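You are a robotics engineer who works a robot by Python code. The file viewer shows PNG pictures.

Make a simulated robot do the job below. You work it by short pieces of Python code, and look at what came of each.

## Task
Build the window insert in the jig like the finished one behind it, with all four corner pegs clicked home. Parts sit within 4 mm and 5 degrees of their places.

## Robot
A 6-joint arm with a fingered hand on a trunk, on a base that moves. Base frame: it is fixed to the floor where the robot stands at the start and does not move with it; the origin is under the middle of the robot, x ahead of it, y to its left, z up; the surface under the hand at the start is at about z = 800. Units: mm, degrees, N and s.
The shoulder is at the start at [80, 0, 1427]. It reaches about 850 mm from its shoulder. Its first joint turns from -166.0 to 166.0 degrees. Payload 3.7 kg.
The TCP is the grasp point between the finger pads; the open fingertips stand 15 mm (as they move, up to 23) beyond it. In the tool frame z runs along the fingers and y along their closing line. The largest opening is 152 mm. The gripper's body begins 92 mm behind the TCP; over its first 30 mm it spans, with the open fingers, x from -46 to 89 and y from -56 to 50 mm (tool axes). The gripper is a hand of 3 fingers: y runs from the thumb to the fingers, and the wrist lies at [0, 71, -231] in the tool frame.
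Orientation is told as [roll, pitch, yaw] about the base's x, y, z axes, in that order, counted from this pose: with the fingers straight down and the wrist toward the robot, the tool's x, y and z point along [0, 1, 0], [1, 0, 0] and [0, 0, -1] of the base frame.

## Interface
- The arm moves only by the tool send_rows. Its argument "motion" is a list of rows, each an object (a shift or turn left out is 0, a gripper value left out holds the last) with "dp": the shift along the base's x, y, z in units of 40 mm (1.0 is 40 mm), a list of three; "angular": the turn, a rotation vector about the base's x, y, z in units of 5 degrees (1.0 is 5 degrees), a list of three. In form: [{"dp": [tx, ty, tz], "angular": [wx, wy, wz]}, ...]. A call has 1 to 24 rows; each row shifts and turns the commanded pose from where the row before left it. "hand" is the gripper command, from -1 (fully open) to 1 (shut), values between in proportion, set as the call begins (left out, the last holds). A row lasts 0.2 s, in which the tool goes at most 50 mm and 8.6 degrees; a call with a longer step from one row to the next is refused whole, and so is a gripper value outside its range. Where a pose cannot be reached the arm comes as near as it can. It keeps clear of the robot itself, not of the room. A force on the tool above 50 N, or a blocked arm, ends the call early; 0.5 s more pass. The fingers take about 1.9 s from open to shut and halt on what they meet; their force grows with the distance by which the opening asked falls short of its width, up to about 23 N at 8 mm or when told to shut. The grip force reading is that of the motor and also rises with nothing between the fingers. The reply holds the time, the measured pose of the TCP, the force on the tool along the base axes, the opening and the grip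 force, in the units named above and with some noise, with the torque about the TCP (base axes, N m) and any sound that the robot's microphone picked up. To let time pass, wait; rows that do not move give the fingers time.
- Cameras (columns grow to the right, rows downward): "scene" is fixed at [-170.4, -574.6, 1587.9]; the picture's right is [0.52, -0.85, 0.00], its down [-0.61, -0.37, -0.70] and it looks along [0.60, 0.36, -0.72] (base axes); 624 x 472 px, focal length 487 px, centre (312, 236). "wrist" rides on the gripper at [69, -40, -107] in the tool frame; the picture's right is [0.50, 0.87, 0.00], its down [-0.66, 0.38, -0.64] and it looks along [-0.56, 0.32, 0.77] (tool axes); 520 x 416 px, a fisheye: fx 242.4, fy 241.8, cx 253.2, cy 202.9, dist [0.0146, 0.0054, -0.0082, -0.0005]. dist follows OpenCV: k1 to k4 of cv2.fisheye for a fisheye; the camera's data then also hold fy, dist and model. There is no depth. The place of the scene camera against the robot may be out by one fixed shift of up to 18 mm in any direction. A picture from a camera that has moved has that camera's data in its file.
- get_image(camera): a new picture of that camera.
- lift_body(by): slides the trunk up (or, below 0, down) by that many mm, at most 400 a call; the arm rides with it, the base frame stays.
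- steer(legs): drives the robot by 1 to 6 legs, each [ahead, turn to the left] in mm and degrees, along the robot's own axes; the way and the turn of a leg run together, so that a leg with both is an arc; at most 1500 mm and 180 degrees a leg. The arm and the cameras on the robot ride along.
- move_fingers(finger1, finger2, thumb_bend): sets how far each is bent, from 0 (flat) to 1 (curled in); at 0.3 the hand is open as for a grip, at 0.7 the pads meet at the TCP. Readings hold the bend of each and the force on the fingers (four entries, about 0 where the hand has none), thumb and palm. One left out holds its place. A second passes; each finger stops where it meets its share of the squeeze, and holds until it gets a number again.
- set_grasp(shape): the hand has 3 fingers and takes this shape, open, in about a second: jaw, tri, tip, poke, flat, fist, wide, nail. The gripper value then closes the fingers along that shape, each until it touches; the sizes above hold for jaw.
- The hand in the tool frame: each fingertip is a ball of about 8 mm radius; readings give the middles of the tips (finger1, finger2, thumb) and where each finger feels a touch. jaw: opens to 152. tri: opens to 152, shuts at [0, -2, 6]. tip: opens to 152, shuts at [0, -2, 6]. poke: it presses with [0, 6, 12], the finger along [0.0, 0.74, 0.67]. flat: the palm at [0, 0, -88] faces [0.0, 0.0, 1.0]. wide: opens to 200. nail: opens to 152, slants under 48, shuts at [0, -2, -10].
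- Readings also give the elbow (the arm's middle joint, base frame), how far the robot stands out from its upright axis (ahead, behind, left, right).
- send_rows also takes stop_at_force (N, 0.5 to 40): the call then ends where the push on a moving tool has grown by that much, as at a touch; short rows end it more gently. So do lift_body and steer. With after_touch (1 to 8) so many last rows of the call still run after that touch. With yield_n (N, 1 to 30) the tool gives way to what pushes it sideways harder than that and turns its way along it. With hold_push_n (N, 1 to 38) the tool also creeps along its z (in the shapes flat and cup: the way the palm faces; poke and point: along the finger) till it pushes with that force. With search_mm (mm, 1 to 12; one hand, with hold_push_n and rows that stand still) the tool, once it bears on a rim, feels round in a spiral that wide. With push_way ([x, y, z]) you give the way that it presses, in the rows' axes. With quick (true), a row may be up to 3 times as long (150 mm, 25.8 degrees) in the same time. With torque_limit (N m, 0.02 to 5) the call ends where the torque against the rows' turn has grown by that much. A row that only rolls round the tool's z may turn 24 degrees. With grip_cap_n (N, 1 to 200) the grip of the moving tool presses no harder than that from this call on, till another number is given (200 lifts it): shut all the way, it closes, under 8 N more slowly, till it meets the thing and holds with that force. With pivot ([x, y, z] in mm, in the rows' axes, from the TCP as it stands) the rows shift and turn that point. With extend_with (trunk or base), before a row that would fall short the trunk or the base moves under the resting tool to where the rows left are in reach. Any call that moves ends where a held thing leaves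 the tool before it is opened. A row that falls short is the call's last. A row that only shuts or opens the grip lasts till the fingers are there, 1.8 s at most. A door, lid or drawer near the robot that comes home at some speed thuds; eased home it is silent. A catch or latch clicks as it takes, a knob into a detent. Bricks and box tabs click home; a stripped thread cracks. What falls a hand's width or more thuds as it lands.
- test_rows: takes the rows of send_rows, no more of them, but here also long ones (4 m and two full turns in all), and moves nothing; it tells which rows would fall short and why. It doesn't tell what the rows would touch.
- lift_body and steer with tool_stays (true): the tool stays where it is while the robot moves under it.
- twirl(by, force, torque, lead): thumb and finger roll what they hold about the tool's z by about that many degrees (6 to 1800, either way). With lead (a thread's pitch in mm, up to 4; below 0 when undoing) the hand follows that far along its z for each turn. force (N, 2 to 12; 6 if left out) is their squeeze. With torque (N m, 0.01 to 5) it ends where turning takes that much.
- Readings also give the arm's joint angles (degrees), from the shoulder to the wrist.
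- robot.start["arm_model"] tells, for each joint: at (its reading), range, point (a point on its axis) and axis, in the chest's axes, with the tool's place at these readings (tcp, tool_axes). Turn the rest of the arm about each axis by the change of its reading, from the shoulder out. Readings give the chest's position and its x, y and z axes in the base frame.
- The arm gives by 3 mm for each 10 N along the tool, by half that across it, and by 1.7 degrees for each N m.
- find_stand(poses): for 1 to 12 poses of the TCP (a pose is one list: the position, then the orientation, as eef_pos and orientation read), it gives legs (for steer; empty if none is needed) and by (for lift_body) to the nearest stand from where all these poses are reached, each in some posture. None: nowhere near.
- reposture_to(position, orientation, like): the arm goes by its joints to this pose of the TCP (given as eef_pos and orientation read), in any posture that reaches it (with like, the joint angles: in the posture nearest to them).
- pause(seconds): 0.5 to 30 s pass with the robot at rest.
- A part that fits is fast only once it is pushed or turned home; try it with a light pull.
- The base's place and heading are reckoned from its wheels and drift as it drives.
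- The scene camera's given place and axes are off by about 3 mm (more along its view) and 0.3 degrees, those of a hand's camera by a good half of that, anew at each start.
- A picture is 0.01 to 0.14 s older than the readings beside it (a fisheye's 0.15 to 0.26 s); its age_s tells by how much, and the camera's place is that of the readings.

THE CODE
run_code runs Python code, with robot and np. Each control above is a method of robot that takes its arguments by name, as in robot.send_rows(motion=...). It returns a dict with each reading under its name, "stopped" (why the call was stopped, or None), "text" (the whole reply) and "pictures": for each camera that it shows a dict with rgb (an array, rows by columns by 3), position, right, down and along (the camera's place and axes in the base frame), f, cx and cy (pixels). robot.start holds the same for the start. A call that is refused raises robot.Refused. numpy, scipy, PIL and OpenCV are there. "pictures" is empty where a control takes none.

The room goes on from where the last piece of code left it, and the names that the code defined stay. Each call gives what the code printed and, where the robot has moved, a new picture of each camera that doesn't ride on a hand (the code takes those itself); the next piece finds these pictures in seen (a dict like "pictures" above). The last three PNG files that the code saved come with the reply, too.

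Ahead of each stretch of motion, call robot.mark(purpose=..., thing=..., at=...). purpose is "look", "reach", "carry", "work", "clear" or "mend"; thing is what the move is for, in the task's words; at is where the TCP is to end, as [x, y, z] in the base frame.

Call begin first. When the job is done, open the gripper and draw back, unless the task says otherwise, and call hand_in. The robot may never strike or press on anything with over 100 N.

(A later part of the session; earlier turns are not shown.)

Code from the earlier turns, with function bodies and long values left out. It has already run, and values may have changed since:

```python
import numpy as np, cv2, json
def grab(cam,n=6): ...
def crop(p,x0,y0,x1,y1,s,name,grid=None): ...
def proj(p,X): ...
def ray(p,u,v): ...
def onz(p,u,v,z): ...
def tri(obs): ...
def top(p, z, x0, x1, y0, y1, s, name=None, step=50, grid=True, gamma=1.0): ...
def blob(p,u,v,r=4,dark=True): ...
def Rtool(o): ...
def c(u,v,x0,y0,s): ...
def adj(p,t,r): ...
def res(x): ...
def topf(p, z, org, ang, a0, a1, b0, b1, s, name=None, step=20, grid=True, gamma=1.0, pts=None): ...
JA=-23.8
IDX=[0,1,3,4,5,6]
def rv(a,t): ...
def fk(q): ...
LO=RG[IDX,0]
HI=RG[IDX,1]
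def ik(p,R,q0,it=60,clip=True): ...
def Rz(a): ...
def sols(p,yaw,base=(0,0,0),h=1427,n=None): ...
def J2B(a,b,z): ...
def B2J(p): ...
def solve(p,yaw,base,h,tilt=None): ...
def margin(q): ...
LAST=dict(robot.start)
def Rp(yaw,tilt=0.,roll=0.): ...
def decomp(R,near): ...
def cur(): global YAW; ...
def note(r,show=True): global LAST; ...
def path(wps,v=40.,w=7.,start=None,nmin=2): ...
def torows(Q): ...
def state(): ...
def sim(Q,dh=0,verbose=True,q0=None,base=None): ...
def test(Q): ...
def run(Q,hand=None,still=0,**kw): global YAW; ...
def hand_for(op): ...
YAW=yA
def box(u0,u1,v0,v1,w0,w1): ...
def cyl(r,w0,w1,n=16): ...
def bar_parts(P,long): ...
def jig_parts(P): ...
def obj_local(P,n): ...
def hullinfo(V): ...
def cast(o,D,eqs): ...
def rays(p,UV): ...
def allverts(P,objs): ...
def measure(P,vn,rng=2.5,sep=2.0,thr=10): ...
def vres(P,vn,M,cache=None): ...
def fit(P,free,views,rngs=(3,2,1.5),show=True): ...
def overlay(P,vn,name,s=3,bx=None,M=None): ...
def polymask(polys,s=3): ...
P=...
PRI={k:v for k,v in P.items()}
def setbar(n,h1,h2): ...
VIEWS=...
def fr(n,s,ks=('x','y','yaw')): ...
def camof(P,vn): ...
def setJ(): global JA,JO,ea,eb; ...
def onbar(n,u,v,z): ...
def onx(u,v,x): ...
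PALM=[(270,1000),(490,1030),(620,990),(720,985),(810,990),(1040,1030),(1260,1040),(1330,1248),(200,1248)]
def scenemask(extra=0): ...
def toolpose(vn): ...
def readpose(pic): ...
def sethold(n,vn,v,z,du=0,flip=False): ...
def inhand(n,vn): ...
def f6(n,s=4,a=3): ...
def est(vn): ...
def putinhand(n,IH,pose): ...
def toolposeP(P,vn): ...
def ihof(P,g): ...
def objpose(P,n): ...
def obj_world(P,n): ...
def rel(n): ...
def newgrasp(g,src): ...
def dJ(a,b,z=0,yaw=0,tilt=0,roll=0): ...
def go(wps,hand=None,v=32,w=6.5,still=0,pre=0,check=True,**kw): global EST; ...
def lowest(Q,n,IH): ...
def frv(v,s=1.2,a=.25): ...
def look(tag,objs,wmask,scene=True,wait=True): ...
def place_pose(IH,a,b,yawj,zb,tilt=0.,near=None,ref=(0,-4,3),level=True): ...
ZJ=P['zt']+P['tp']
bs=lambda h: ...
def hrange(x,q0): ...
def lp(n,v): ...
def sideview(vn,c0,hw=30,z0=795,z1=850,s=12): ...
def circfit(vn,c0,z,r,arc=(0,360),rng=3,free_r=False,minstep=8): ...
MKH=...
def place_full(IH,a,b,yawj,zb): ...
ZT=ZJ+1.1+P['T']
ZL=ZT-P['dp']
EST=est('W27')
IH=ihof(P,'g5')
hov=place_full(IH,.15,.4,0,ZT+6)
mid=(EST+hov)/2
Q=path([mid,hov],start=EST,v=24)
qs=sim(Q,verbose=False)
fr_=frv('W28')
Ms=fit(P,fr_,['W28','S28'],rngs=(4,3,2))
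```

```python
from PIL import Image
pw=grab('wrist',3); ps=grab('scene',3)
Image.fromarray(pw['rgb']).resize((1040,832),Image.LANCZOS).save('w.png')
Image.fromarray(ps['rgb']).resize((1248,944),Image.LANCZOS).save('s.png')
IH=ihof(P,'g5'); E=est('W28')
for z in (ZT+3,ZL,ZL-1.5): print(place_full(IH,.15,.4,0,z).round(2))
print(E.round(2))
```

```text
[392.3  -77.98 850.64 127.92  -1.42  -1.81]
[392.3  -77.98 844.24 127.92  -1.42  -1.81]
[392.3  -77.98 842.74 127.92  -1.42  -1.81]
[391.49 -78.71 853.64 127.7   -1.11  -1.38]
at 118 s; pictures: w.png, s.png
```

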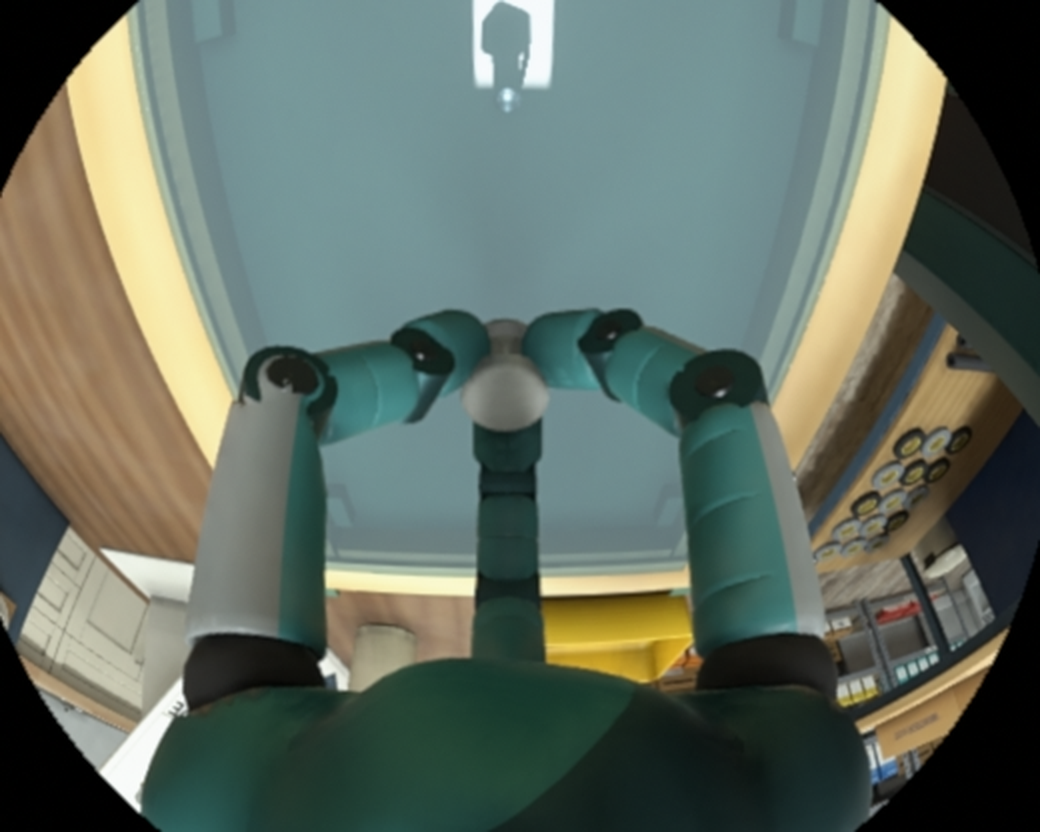

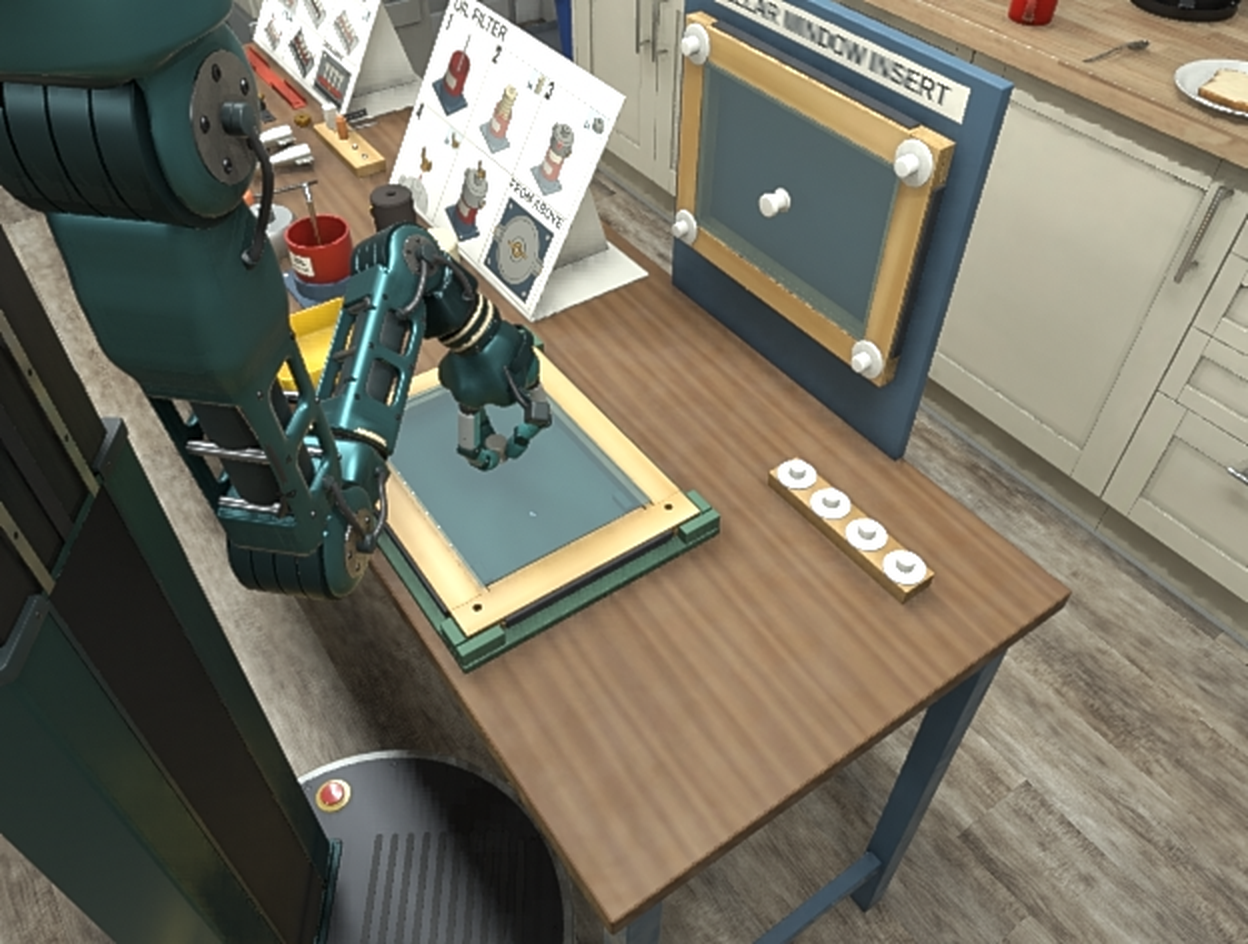

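```python
EST=est('W28'); IH=ihof(P,'g5')
T1=place_full(IH,.15,.4,0,ZT+2.5); T2=place_full(IH,.15,.4,0,ZL-1.5)
robot.mark(purpose='carry',thing='pane of the window insert',at=T2[:3].round(1).tolist())
r=go([T1,T2],v=2.2,w=.5,still=3,stop_at_force=8)
print(r['text'])
look('29',['S1@j','S2@j','L2@j','L1@j','jig','pane@g5:29'],MKH,wait=False)
Image.fromarray(VIEWS['W29']['pic']['rgb']).resize((1040,832),Image.LANCZOS).save('w.png')
crop(VIEWS['S29']['pic'],170,150,380,350,5,'s.png')
```

```text
t 120.3 pose [392.5 -77.5 848.9 128.   -1.2  -1.7] J [0.2 2.5] F [0.6, 0.4, -0.2] T [0.07, -0.03, -0.02] open 20.0 gf 23.1 ff [21.0, 17.9, 0.1, 0.0, 20.0, 0.1] q [-78.1, -2.9, 0.0, 114.7, -37.0, -96.4, -114.2] h 1358.5 | stop stopped in row 8: the force on the tool changed by as much as was asked; the commanded pose now lies on the row's line, as far along as the tool got ['touch: [[8.0, 5.1, 3.4], [-8.0, 4.5, 6.3], [-0.1, -11.1, 2.5]]', "joints allow a turn about the tool's z of: [30.0, -50.0]", "stopped in row 8: the force on the tool changed by as much as was asked; the commanded pose now lies on the row's line, as far along as the tool got"]
clock: 120.3
eef_pos: [392.5, -77.5, 848.9]
orientation: [-1.7, -1.2, 128.0]
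ft_force: [0.6, 0.4, -0.2]
ft_torque: [0.07, -0.03, -0.02]
opening: 20.0
gripper_force: 23.1
shape: jaw
bend: [0.69, 0.68, 0.65]
finger forces: [21.0, 17.9, 0.1, 0.0, 20.0, 0.1]
fingertips: [[11.9, 6.6, 2.6], [-12.1, 7.1, 4.7], [-0.6, -15.4, 4.1]]
touch: [[8.0, 5.1, 3.4], [-8.0, 4.5, 6.3], [-0.1, -11.1, 2.5]]
joint angles: [-78.1, -2.9, 0.0, 114.7, -37.0, -96.4, -114.2]
elbow: [108.6, -126.7, 1014.9]
joints allow a turn about the tool's z of: [30.0, -50.0]
trunk travel left (down, up): [-719.0, 121.0]
robot x, y, heading: [45.6, -67.8, -55.5]
stands out: [270.0, 268.0, 334.0, 304.0]
chest position: [48.2, -69.4, 1358.5]
chest axes: [[0.5654, -0.8248, 0.0], [0.8248, 0.5654, 0.0], [0.0, 0.0, 1.0]]
stopped in row 8: the force on the tool changed by as much as was asked; the commanded pose now lies on the row's line, as far along as the tool got
at 120 s; pictures: scene, w.png, s.png
```

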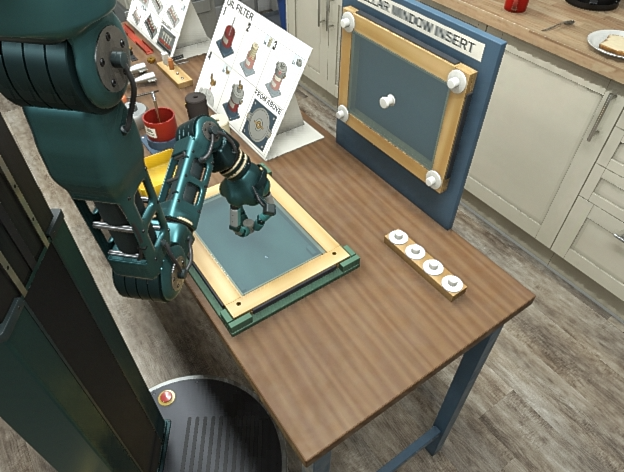

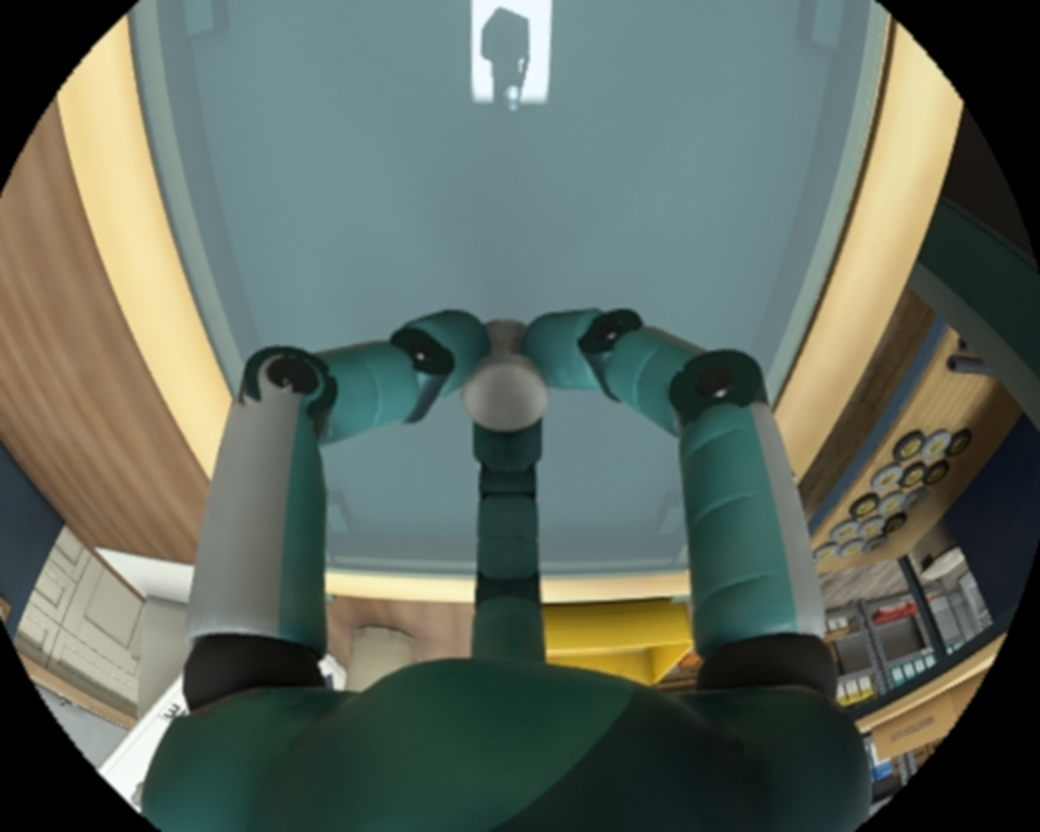

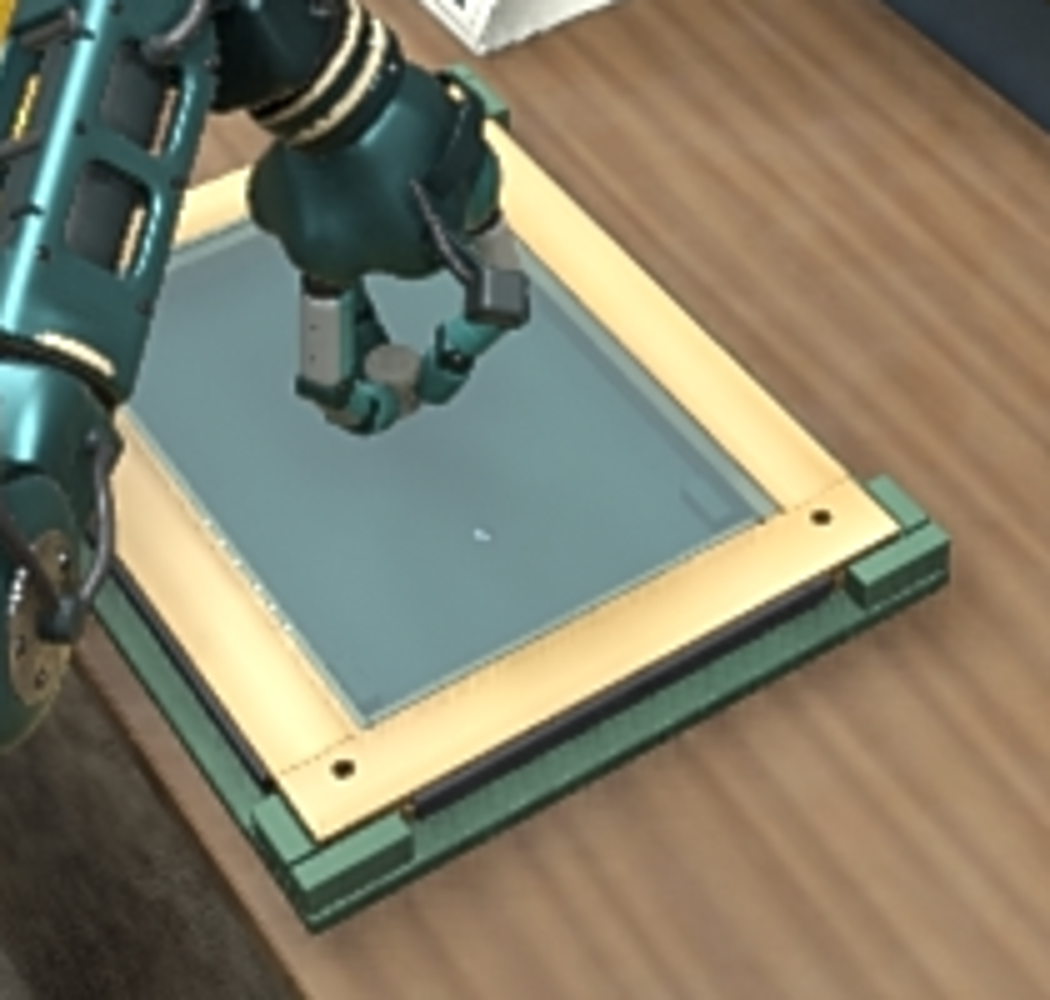

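```python
newgrasp('g6','g5')
for v in ('W29','S29'): VIEWS[v]['objs']=['S1@j','S2@j','L2@j','L1@j','jig','pane@g6:29']
Ms=fit(P,{**frv('W29',2,.4),**f6('g6',1,.6)},['W29','S29'],rngs=(3,2,1.5,1.2))
print(rel('pane@g6:29'),est('W29').round(2), {k:round(P[k],2) for k in('qa','qb','qt')})
for n in ['S1@j','S2@j','L2@j','L1@j']: print(n,rel(n))
overlay(P,'W29','w.png',3,None,Ms['W29'])
overlay(P,'S29','s.png',6,(170,150,380,350),Ms['S29'])
```

```text
{'W29': (360, 0, 0.06), 'S29': (153, 2, 0.09)}
W29.x=1.02(0.59), W29.y=-1.37(0.94), W29.z=-0.07(0.12), W29.rx=0.06(0.09), W29.ry=0.07(0.11), W29.rz=0.12(0.10), g6.x=1.58(0.77), g6.y=-1.02(0.52), g6.z=17.02(0.16), g6.yaw=-60.42(0.20), g6.rx=-1.79(0.17), g6.ry=-0.30(0.23)
J [1.07 1.05] z 19.70 yaw 0.43 rx 0.42 ry -0.10 [393.1  -78.04 847.11 128.1   -1.26  -1.83] {'qa': np.float64(98.44), 'qb': np.float64(143.98), 'qt': np.float64(2.22)}
S1@j J [  0.04 156.92] z 0.93 yaw 179.97 rx 0.00 ry 0.00
S2@j J [  -0.3  -156.15] z 1.64 yaw -0.07 rx 0.00 ry 0.00
L2@j J [-111.91    1.03] z 1.34 yaw -89.99 rx 0.00 ry 0.00
L1@j J [112.28  -0.11] z 0.90 yaw 90.13 rx 0.00 ry 0.00
at 120 s; pictures: w.png, s.png
```

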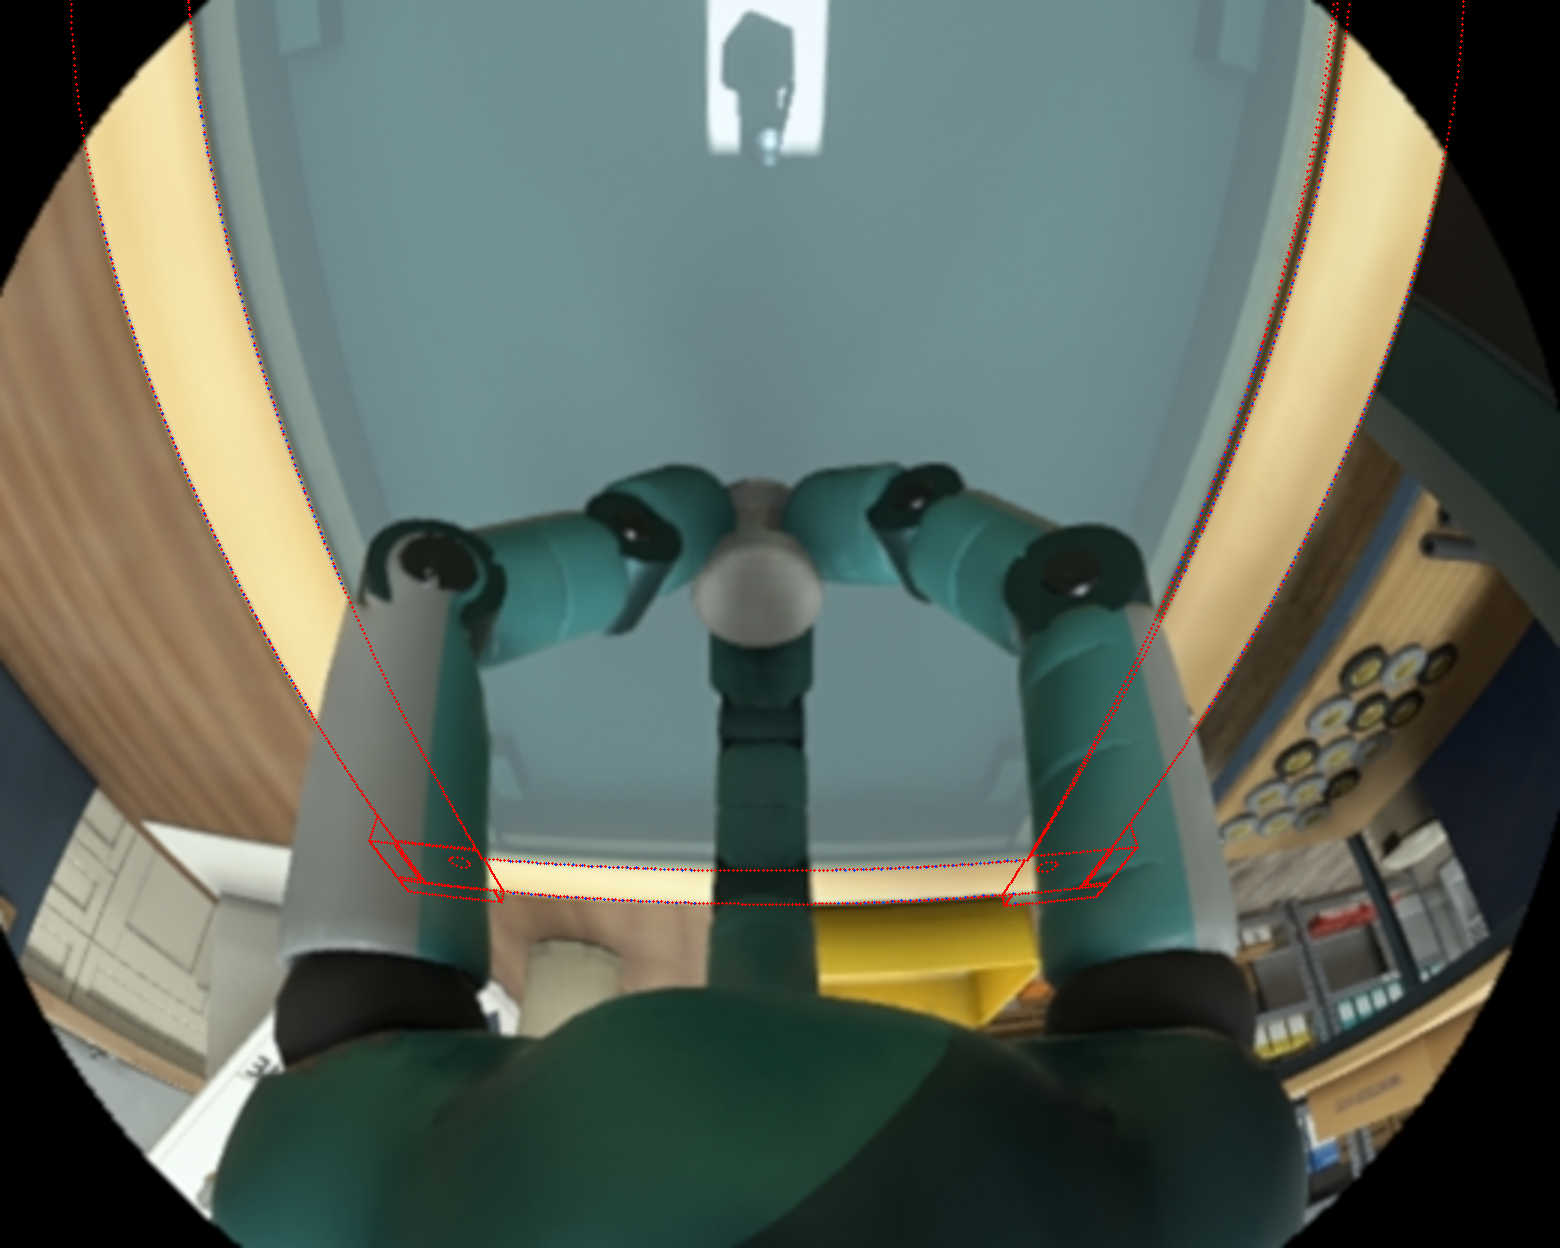

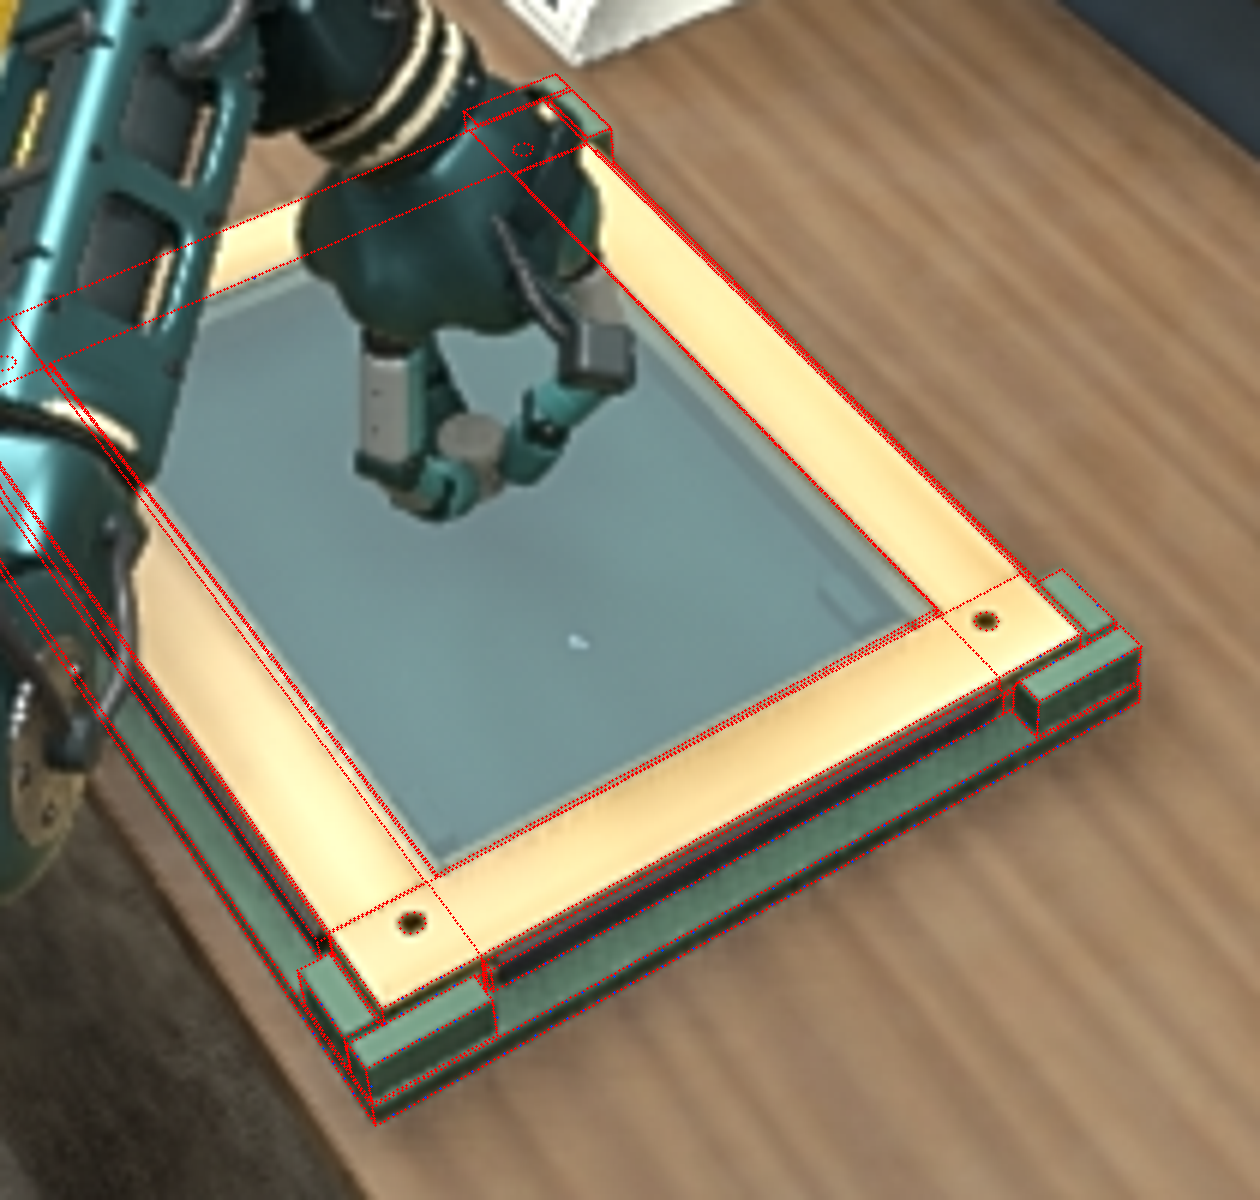

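```python
print({k:round(v,2) for k,v in P.items() if '.' not in k})
t,R=objpose(P,'pane@g6:29')
for sa in(-1,1):
    for sb in (-1,1):
        X=t+R@[sa*P['qa'],sb*P['qb'],0]; print(sa,sb,B2J(X).round(2),round(X[2],2))
for n in ['S1@j','S2@j','L2@j','L1@j']:
    for m,v in obj_world(P,n)[0]:
        Jv=np.array([np.r_[B2J(x),x[2]] for x in v]); print(n,m,Jv.min(0).round(1),Jv.max(0).round(1))
crop(VIEWS['W29']['pic'],20,0,180,300,4,'a.png'); crop(VIEWS['W29']['pic'],150,230,370,320,6,'b.png'); crop(VIEWS['S29']['pic'],220,230,350,320,10,'c.png')
```

```text
{'HL': np.float64(156.5), 'HS': np.float64(111.68), 'T': np.float64(19.05), 'Tl': np.float64(9.4), 'vo': np.float64(22.9), 'vi': np.float64(11.12), 'shL': np.float64(11.5), 'shS': np.float64(11.57), 'en': np.float64(23.22), 'leL': np.float64(11.55), 'leS': np.float64(20.43), 'lw': np.float64(8.04), 'dp': np.float64(3.4), 'seL': np.float64(12.99), 'seS': np.float64(12.3), 'sw': np.float64(3.88), 's0': np.float64(3.84), 's1': np.float64(15.09), 'tp': np.float64(10.08), 'pa': np.float64(149.96), 'pb': np.float64(195.1), 'bh': np.float64(18.57), 'ch': np.float64(5.1), 'cw': np.float64(2.37), 'A': np.float64(135.71), 'B': np.float64(180.49), 'bt': np.float64(13.5), 'a0': np.float64(105.44), 'b0': np.float64(150.13), 'ia0': np.float64(80.48), 'ia1': np.float64(91.65), 'ib0': np.float64(100.36), 'ib1': np.float64(123.88), 'ih': np.float64(8.56), 'qa': np.float64(98.44), 'qb': np.float64(143.98), 'qt': np.float64(2.22), 'ha': 20, 'hb': 100, 'hh': 18, 'zt': np.float64(800.24)}
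-1 -1 [ -96.29 -143.66] 828.79
-1 1 [-98.43 144.28] 830.91
1 -1 [ 100.57 -142.19] 829.13
1 1 [ 98.42 145.75] 831.25
S1@j wood [-100.1  145.7  811.3] [100.2 179.9 830.3]
S1@j wood [100.1 145.7 820.9] [134.9 179.8 830.3]
S1@j wood [-134.9  145.9  820.9] [-100.1  179.9  830.3]
S1@j wood [-91.2 137.7 811.3] [ 91.3 145.9 826.9]
S1@j seal [-99.3 179.8 815.1] [ 99.4 183.7 826.3]
S2@j wood [-100.4 -179.2  812. ] [  99.8 -144.9  831. ]
S2@j wood [-135.2 -178.9  821.6] [-100.4 -144.9  831. ]
S2@j wood [  99.8 -179.2  821.6] [ 134.6 -145.2  831. ]
S2@j wood [ -91.5 -145.2  812. ] [  91.  -136.9  827.6]
S2@j seal [ -99.7 -183.1  815.8] [  99.1 -178.9  827.1]
L2@j wood [-134.8 -144.   811.7] [-100.8  146.   830.7]
L2@j wood [-134.8  146.   811.7] [-100.8  180.7  821.1]
L2@j wood [-134.8 -178.7  811.7] [-100.8 -144.   821.1]
L2@j wood [-100.8 -143.9  811.7] [-92.7 146.  827.3]
L2@j seal [-138.7 -142.5  815.5] [-134.8  144.5  826.8]
L1@j wood [ 100.8 -145.1  811.2] [135.5 144.9 830.3]
L1@j wood [ 101.5 -179.9  811.2] [ 135.6 -145.1  820.6]
L1@j wood [100.7 144.9 811.2] [134.8 179.7 820.6]
L1@j wood [  92.8 -145.1  811.2] [101.5 144.8 826.9]
L1@j seal [ 134.8 -143.6  815.1] [139.4 143.5 826.3]
at 120 s; pictures: a.png, b.png, c.png
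```

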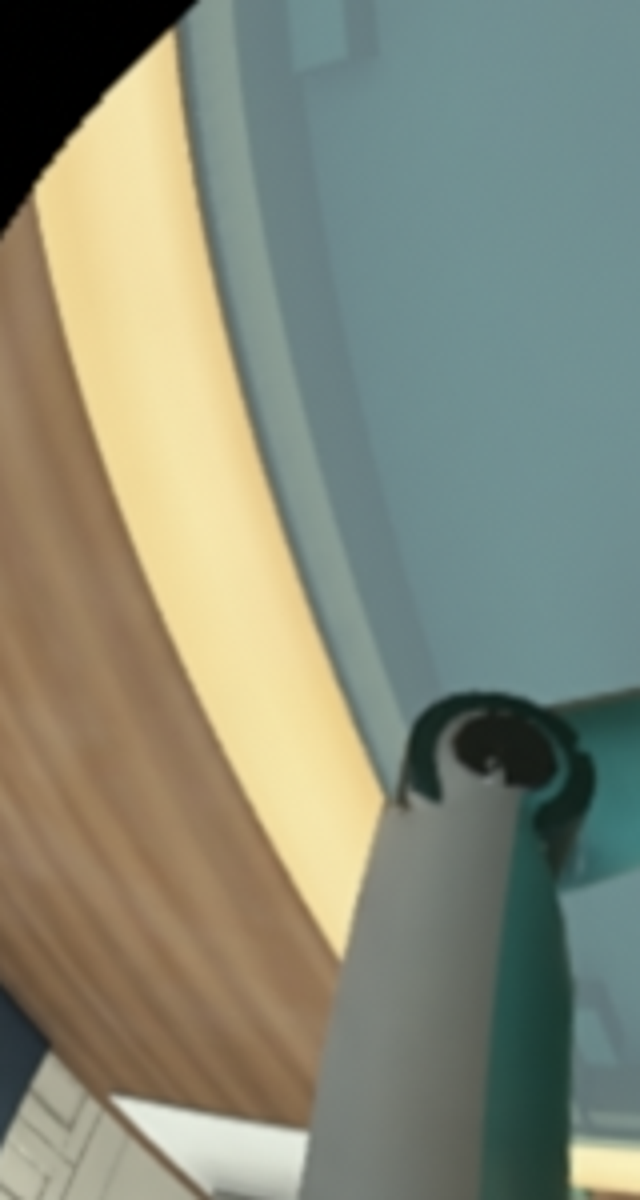

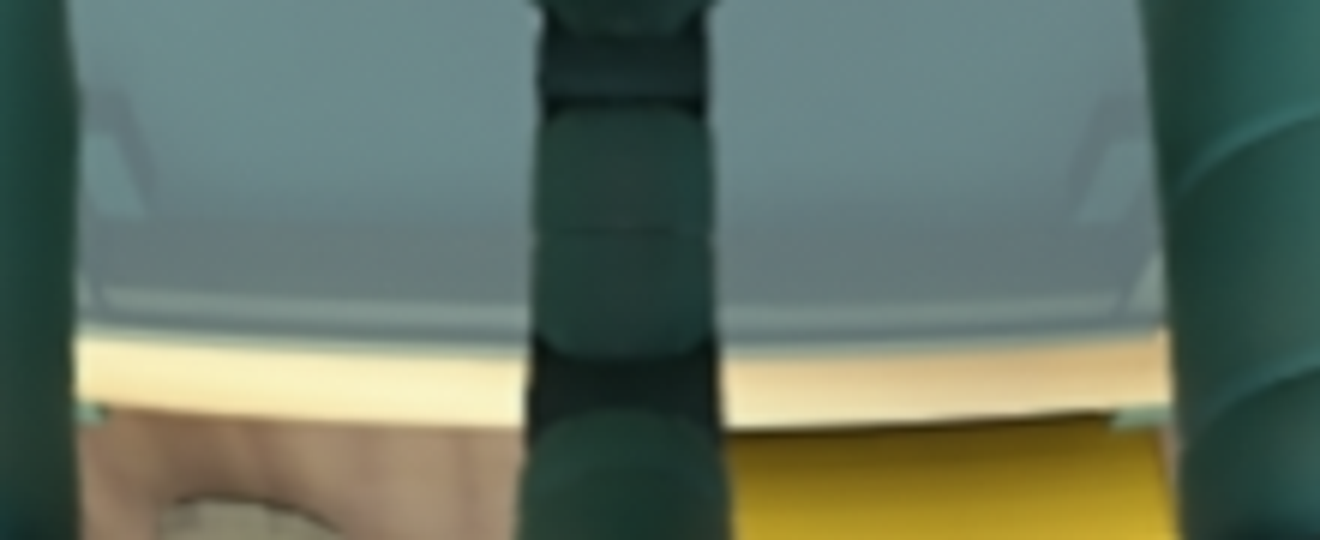

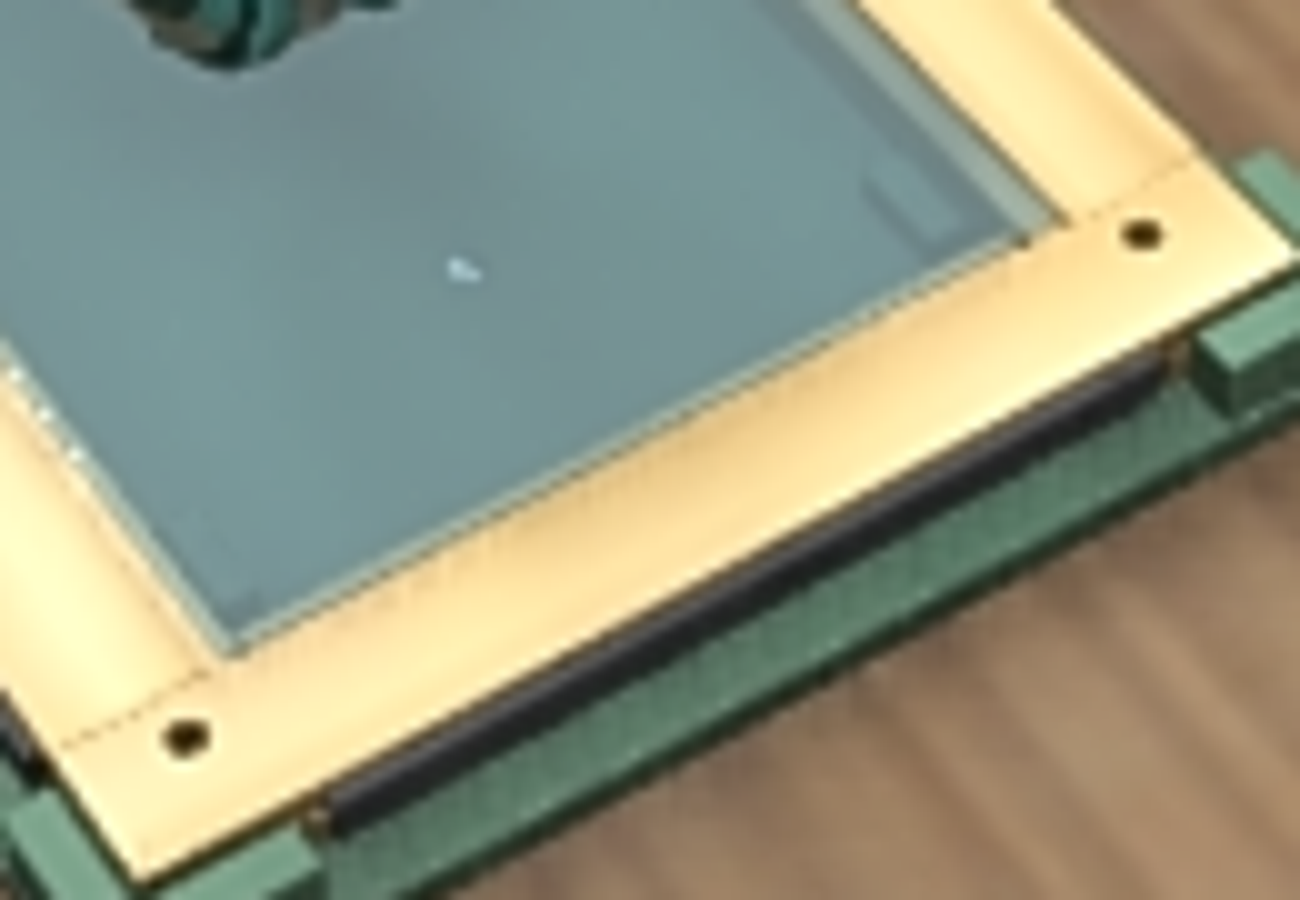

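```python
EST=est('W29'); IH=ihof(P,'g6')
T1=EST+dJ(-.8,-1.0,.2,-.3); T2=T1+dJ(0,0,-4.2)
print(place_full(IH,.2,.1,0.05,ZL-1.2).round(2),T2.round(2))
r=go([T1,T2],v=1.2,w=.3,still=3,stop_at_force=8)
look('30',['S1@j','S2@j','L2@j','L1@j','jig','pane@g6:30'],MKH,wait=False)
Ms=fit(P,{**frv('W30',2,.4),**f6('g6',1,.6)},['W30','S30'],rngs=(3,2,1.5,1.2))
print(rel('pane@g6:30'),est('W30').round(2),LAST.get('mean force'))
Image.fromarray(VIEWS['W30']['pic']['rgb']).resize((1040,832),Image.LANCZOS).save('w.png')
crop(VIEWS['S30']['pic'],170,150,380,350,5,'s.png')
```

```text
[392.02 -78.48 842.95 127.72  -1.14  -1.41] [391.98 -78.65 843.11 127.8   -1.26  -1.83]
t 122.3 pose [391.3 -80.3 847.  127.6  -1.1  -1.7] J [ 0.2 -0.5] F [-0.2, -0.6, -2.4] T [0.0, 0.02, -0.01] open 20.1 gf 23.1 ff [21.5, 17.6, 0.1, 0.0, 20.3, 0.1] q [-78.1, -3.1, 0.0, 114.6, -37.1, -96.6, -113.7] h 1358.4 | stop stopped in row 8: the force on the tool changed by as much as was asked; the commanded pose now lies on the row's line, as far along as the tool got ['touch: [[8.1, 3.9, 3.9], [-8.6, 4.4, 5.2], [-0.4, -9.9, 3.3]]', "joints allow a turn about the tool's z of: [30.0, -50.0]", "stopped in row 8: the force on the tool changed by as much as was asked; the commanded pose now lies on the row's line, as far along as the tool got"]
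{'W30': (404, 0, 0.06), 'S30': (182, 2, 0.1)}
W30.x=1.18(0.49), W30.y=-1.39(0.89), W30.z=-2.04(0.09), W30.rx=0.07(0.08), W30.ry=0.08(0.09), W30.rz=0.14(0.09), g6.x=1.61(0.93), g6.y=-0.96(0.75), g6.z=17.03(0.18), g6.yaw=-60.46(0.14), g6.rx=-2.17(0.18), g6.ry=-0.27(0.46)
J [-0.01 -0.57] z 17.90 yaw -0.07 rx -0.03 ry -0.03 [391.57 -79.12 845.31 127.64  -1.26  -1.74] None
at 122 s; pictures: scene, w.png, s.png
```

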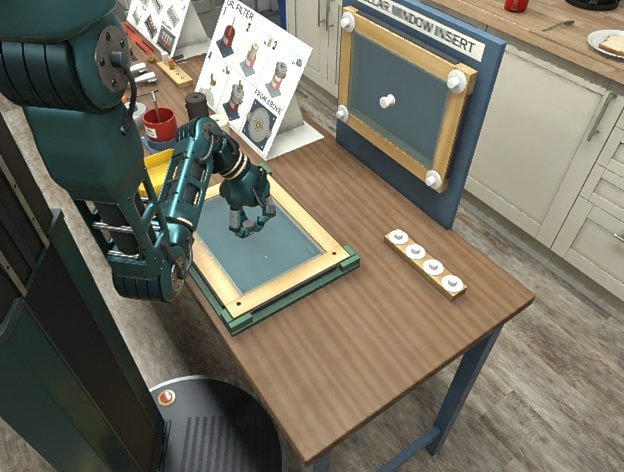

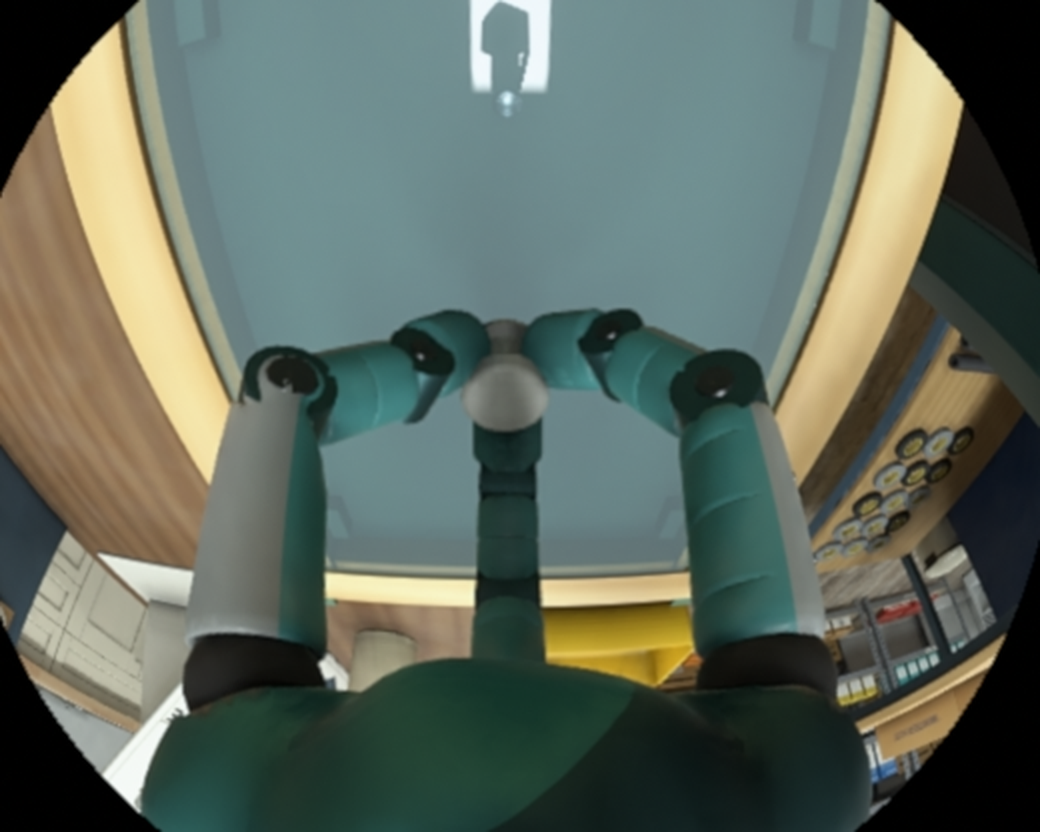

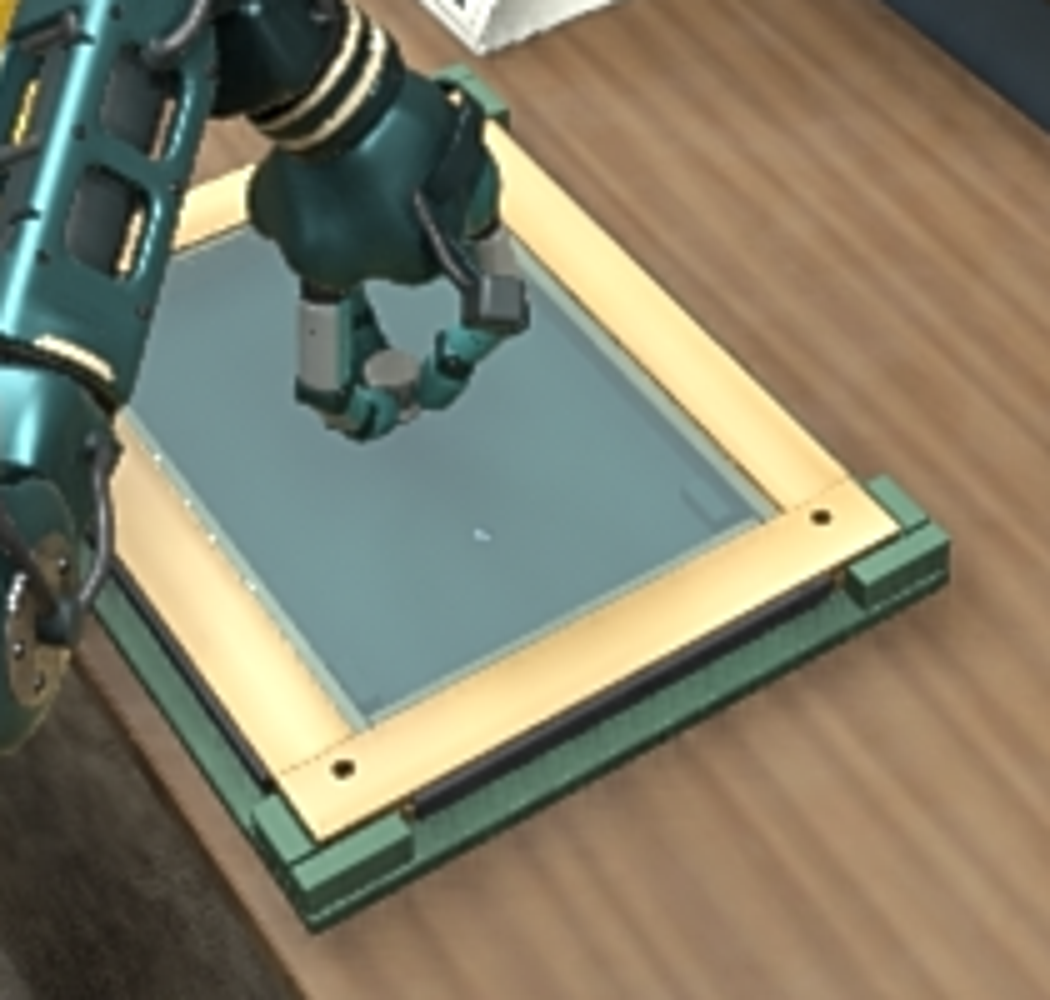

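```python
print(LO,HI,IDX)
ch,hd=state(); print(ch,hd)
spots={'G1':(260,-193,837),'G2':(260,-244,837),'G3':(261,-296,837),'G4':(262,-347,837),'NR':(-112,-156,847),'FR':(111.5,-156.5,847),'NL':(-111.7,157,847),'FL':(111.7,157,847)}
def hr2(p,yaw,tilt=0):
    o=[]
    for h in range(1240,1480,10):
        q,e,el,rho=solve(p,yaw,(ch[0],ch[1],hd),h)
        if e<.2 and q[2]>24 and np.minimum(q-LO,HI-q).min()>2: o.append(h)
    return ((o[0],o[-1]) if o else None),round(rho)
for n,s in spots.items():
    print(n,[(yj,)+hr2(J2B(*s),JA+yj) for yj in (60,80,100,120,135,150,165,180)])
```

```text
[-164.  -66.    2. -164. -115. -172.] [164. 124. 147. 164.  55. 172.] [0, 1, 3, 4, 5, 6]
[  48.4  -69.3 1358.4] -55.57734669850392
G1 [(60, (1280, 1320), 56), (80, (1240, 1360), 75), (100, (1240, 1400), 95), (120, (1240, 1430), 116), (135, (1240, 1450), 132), (150, (1240, 1460), 149), (165, (1240, 1470), 166), (180, None, -177)]
G2 [(60, (1270, 1320), 62), (80, (1240, 1360), 81), (100, (1240, 1400), 101), (120, (1240, 1430), 122), (135, (1240, 1450), 138), (150, (1240, 1460), 155), (165, (1410, 1470), 173), (180, (1300, 1470), -170)]
G3 [(60, (1240, 1310), 67), (80, (1240, 1350), 86), (100, (1240, 1390), 107), (120, (1240, 1430), 128), (135, (1240, 1440), 145), (150, (1240, 1450), 162), (165, None, 179), (180, (1240, 1450), -164)]
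G4 [(60, (1240, 1280), 72), (80, (1240, 1340), 92), (100, (1240, 1380), 112), (120, (1240, 1410), 134), (135, (1240, 1430), 151), (150, (1240, 1430), 168), (165, (1440, 1440), -175), (180, (1240, 1430), -158)]
NR [(60, None, 38), (80, (1450, 1470), 52), (100, (1390, 1470), 68), (120, (1320, 1470), 86), (135, (1320, 1470), 101), (150, (1330, 1470), 120), (165, (1330, 1470), 143), (180, (1380, 1470), 171)]
FR [(60, (1440, 1470), 50), (80, (1380, 1470), 68), (100, (1310, 1470), 87), (120, (1250, 1470), 108), (135, (1240, 1470), 124), (150, (1240, 1470), 141), (165, (1240, 1470), 160), (180, None, 178)]
NL [(60, None, -5), (80, None, 11), (100, (1470, 1470), 28), (120, (1450, 1470), 45), (135, (1420, 1470), 59), (150, (1370, 1470), 73), (165, (1320, 1470), 87), (180, (1270, 1470), 102)]
FL [(60, None, 16), (80, (1340, 1340), 34), (100, (1340, 1370), 52), (120, (1300, 1400), 71), (135, (1240, 1430), 85), (150, (1240, 1450), 100), (165, (1240, 1470), 116), (180, (1240, 1470), 132)]
at 122 s; pictures: none, as the robot has not moved
```

```python
for n,yjs in dict(NR=(100,120,135,150),FR=(120,135),NL=(150,165,180),FL=(120,135,150),G1=(120,135,150),G4=(120,135)).items():
    for yj in yjs:
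        for h in (1358,1400):
            q,e,el,rho=solve(J2B(*spots[n]),JA+yj,(ch[0],ch[1],hd),h)
            print(n,yj,h,q.round().astype(int),'e%.1f'%e,'elbowJ',B2J(el).round(),round(el[2]),'rho',round(rho))
EST=est('W30')
def PJ(a,b,z,yj,tilt=0,roll=0): return np.r_[J2B(a,b,z),JA+yj,tilt,roll]
for n,yj in (('NR',120),('NR',135),('NR',150),('NL',165),('FL',135),('FR',130)):
    Q=path([EST+dJ(0,0,50),PJ(*spots[n][:2],900,yj),PJ(*spots[n],yj)],start=EST,v=40,w=7); print(n,yj,len(Q)); test(Q)
```

```text
NR 100 1358 [ -65  -24  132  -42 -117  -85] e0.0 elbowJ [-345. -224.] 1033 rho 68
NR 100 1400 [ -65  -25  123  -39 -110  -78] e0.0 elbowJ [-349. -226.] 1076 rho 68
NR 120 1358 [ -67  -29  134  -41 -104  -97] e0.0 elbowJ [-364. -241.] 1042 rho 86
NR 120 1400 [-67 -29 125 -40 -97 -91] e0.0 elbowJ [-366. -243.] 1085 rho 86
NR 135 1358 [ -66  -32  136  -39  -93 -107] e0.0 elbowJ [-381. -251.] 1051 rho 101
NR 135 1400 [ -66  -33  127  -39  -86 -101] e0.0 elbowJ [-382. -252.] 1094 rho 101
NR 150 1358 [ -63  -36  137  -34  -80 -121] e0.0 elbowJ [-402. -251.] 1061 rho 120
NR 150 1400 [ -63  -36  128  -36  -73 -115] e0.0 elbowJ [-401. -251.] 1103 rho 120
FR 120 1358 [ -45    7  102  -38  -94 -116] e0.0 elbowJ [-177. -150.] 1024 rho 108
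FR 120 1400 [ -45    6   94  -38  -87 -110] e0.0 elbowJ [-182. -151.] 1065 rho 108
FR 135 1358 [ -44    5  106  -32  -86 -129] e0.0 elbowJ [-192. -155.] 1021 rho 124
FR 135 1400 [ -44    4   98  -33  -78 -124] e0.0 elbowJ [-197. -156.] 1062 rho 124
NL 150 1358 [-110   12   95  -42 -114  -88] e0.0 elbowJ [-230.  -61.] 1032 rho 73
NL 150 1400 [-110   12   87  -40 -108  -82] e0.0 elbowJ [-230.  -65.] 1073 rho 73
NL 165 1358 [-111    9   99  -42 -106 -100] e0.0 elbowJ [-234.  -78.] 1027 rho 87
NL 165 1400 [-111    9   91  -41  -99  -94] e0.0 elbowJ [-235.  -83.] 1068 rho 87
NL 180 1358 [-110    6  103  -39  -97 -112] e0.0 elbowJ [-237.  -95.] 1023 rho 102
NL 180 1400 [-110    5   95  -39  -90 -106] e0.0 elbowJ [-239. -101.] 1064 rho 102
FL 120 1358 [ -82   40   49  -38 -101  -74] e0.0 elbowJ [-93.  20.] 1118 rho 71
FL 120 1400 [-82  44  31 -37 -91 -66] e0.0 elbowJ [-82.  33.] 1179 rho 71
FL 135 1358 [-83  35  58 -40 -95 -88] e0.0 elbowJ [-108.    6.] 1099 rho 85
FL 135 1400 [-83  37  45 -40 -87 -81] e0.0 elbowJ [-102.   13.] 1149 rho 85
FL 150 1358 [ -83   31   65  -39  -88 -102] e0.0 elbowJ [-120.   -9.] 1083 rho 100
FL 150 1400 [-83  32  54 -40 -81 -96] e0.0 elbowJ [-117.   -5.] 1129 rho 100
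G1 120 1358 [ -37   33   59  -37  -76 -112] e0.0 elbowJ [ -38. -151.] 1091 rho 116
G1 120 1400 [ -37   35   46  -39  -67 -105] e0.0 elbowJ [ -28. -150.] 1141 rho 116
G1 135 1358 [ -36   30   65  -31  -69 -128] e0.0 elbowJ [ -53. -156.] 1079 rho 132
G1 135 1400 [ -36   31   54  -33  -60 -122] e0.0 elbowJ [ -47. -156.] 1126 rho 132
G1 150 1358 [ -34   27   70  -22  -63 -145] e0.0 elbowJ [ -65. -163.] 1071 rho 149
G1 150 1400 [ -34   28   59  -24  -54 -140] e0.0 elbowJ [ -61. -163.] 1116 rho 149
G4 120 1358 [ -19   37   52  -31  -63 -126] e0.0 elbowJ [ -27. -223.] 1106 rho 134
G4 120 1400 [ -19   40   36  -36  -52 -118] e0.0 elbowJ [ -12. -226.] 1163 rho 134
G4 135 1358 [ -17   34   58  -22  -57 -145] e0.0 elbowJ [ -41. -226.] 1095 rho 151
G4 135 1400 [ -17   36   44  -25  -47 -139] e0.0 elbowJ [ -31. -229.] 1146 rho 151
NR 120 11
every row is in reach
fingertips at the last pose, as now bent (base frame): [[215.0, -175.0, 845.0], [238.0, -172.0, 843.0], [229.0, -195.0, 844.0]]
NR 135 11
every row is in reach
fingertips at the last pose, as now bent (base frame): [[214.0, -178.0, 845.0], [236.0, -169.0, 843.0], [233.0, -194.0, 844.0]]
NR 150 11
every row is in reach
fingertips at the last pose, as now bent (base frame): [[214.0, -182.0, 845.0], [233.0, -168.0, 843.0], [236.0, -192.0, 844.0]]
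NL 165 11
every row is in reach
fingertips at the last pose, as now bent (base frame): [[336.0, 103.0, 845.0], [351.0, 122.0, 843.0], [361.0, 99.0, 844.0]]
FL 135 11
every row is in reach
fingertips at the last pose, as now bent (base frame): [[541.0, 24.0, 845.0], [563.0, 33.0, 843.0], [560.0, 8.0, 844.0]]
FR 130 11
every row is in reach
fingertips at the last pose, as now bent (base frame): [[420.0, -264.0, 845.0], [443.0, -257.0, 843.0], [438.0, -282.0, 844.0]]
at 122 s; pictures: scene
```

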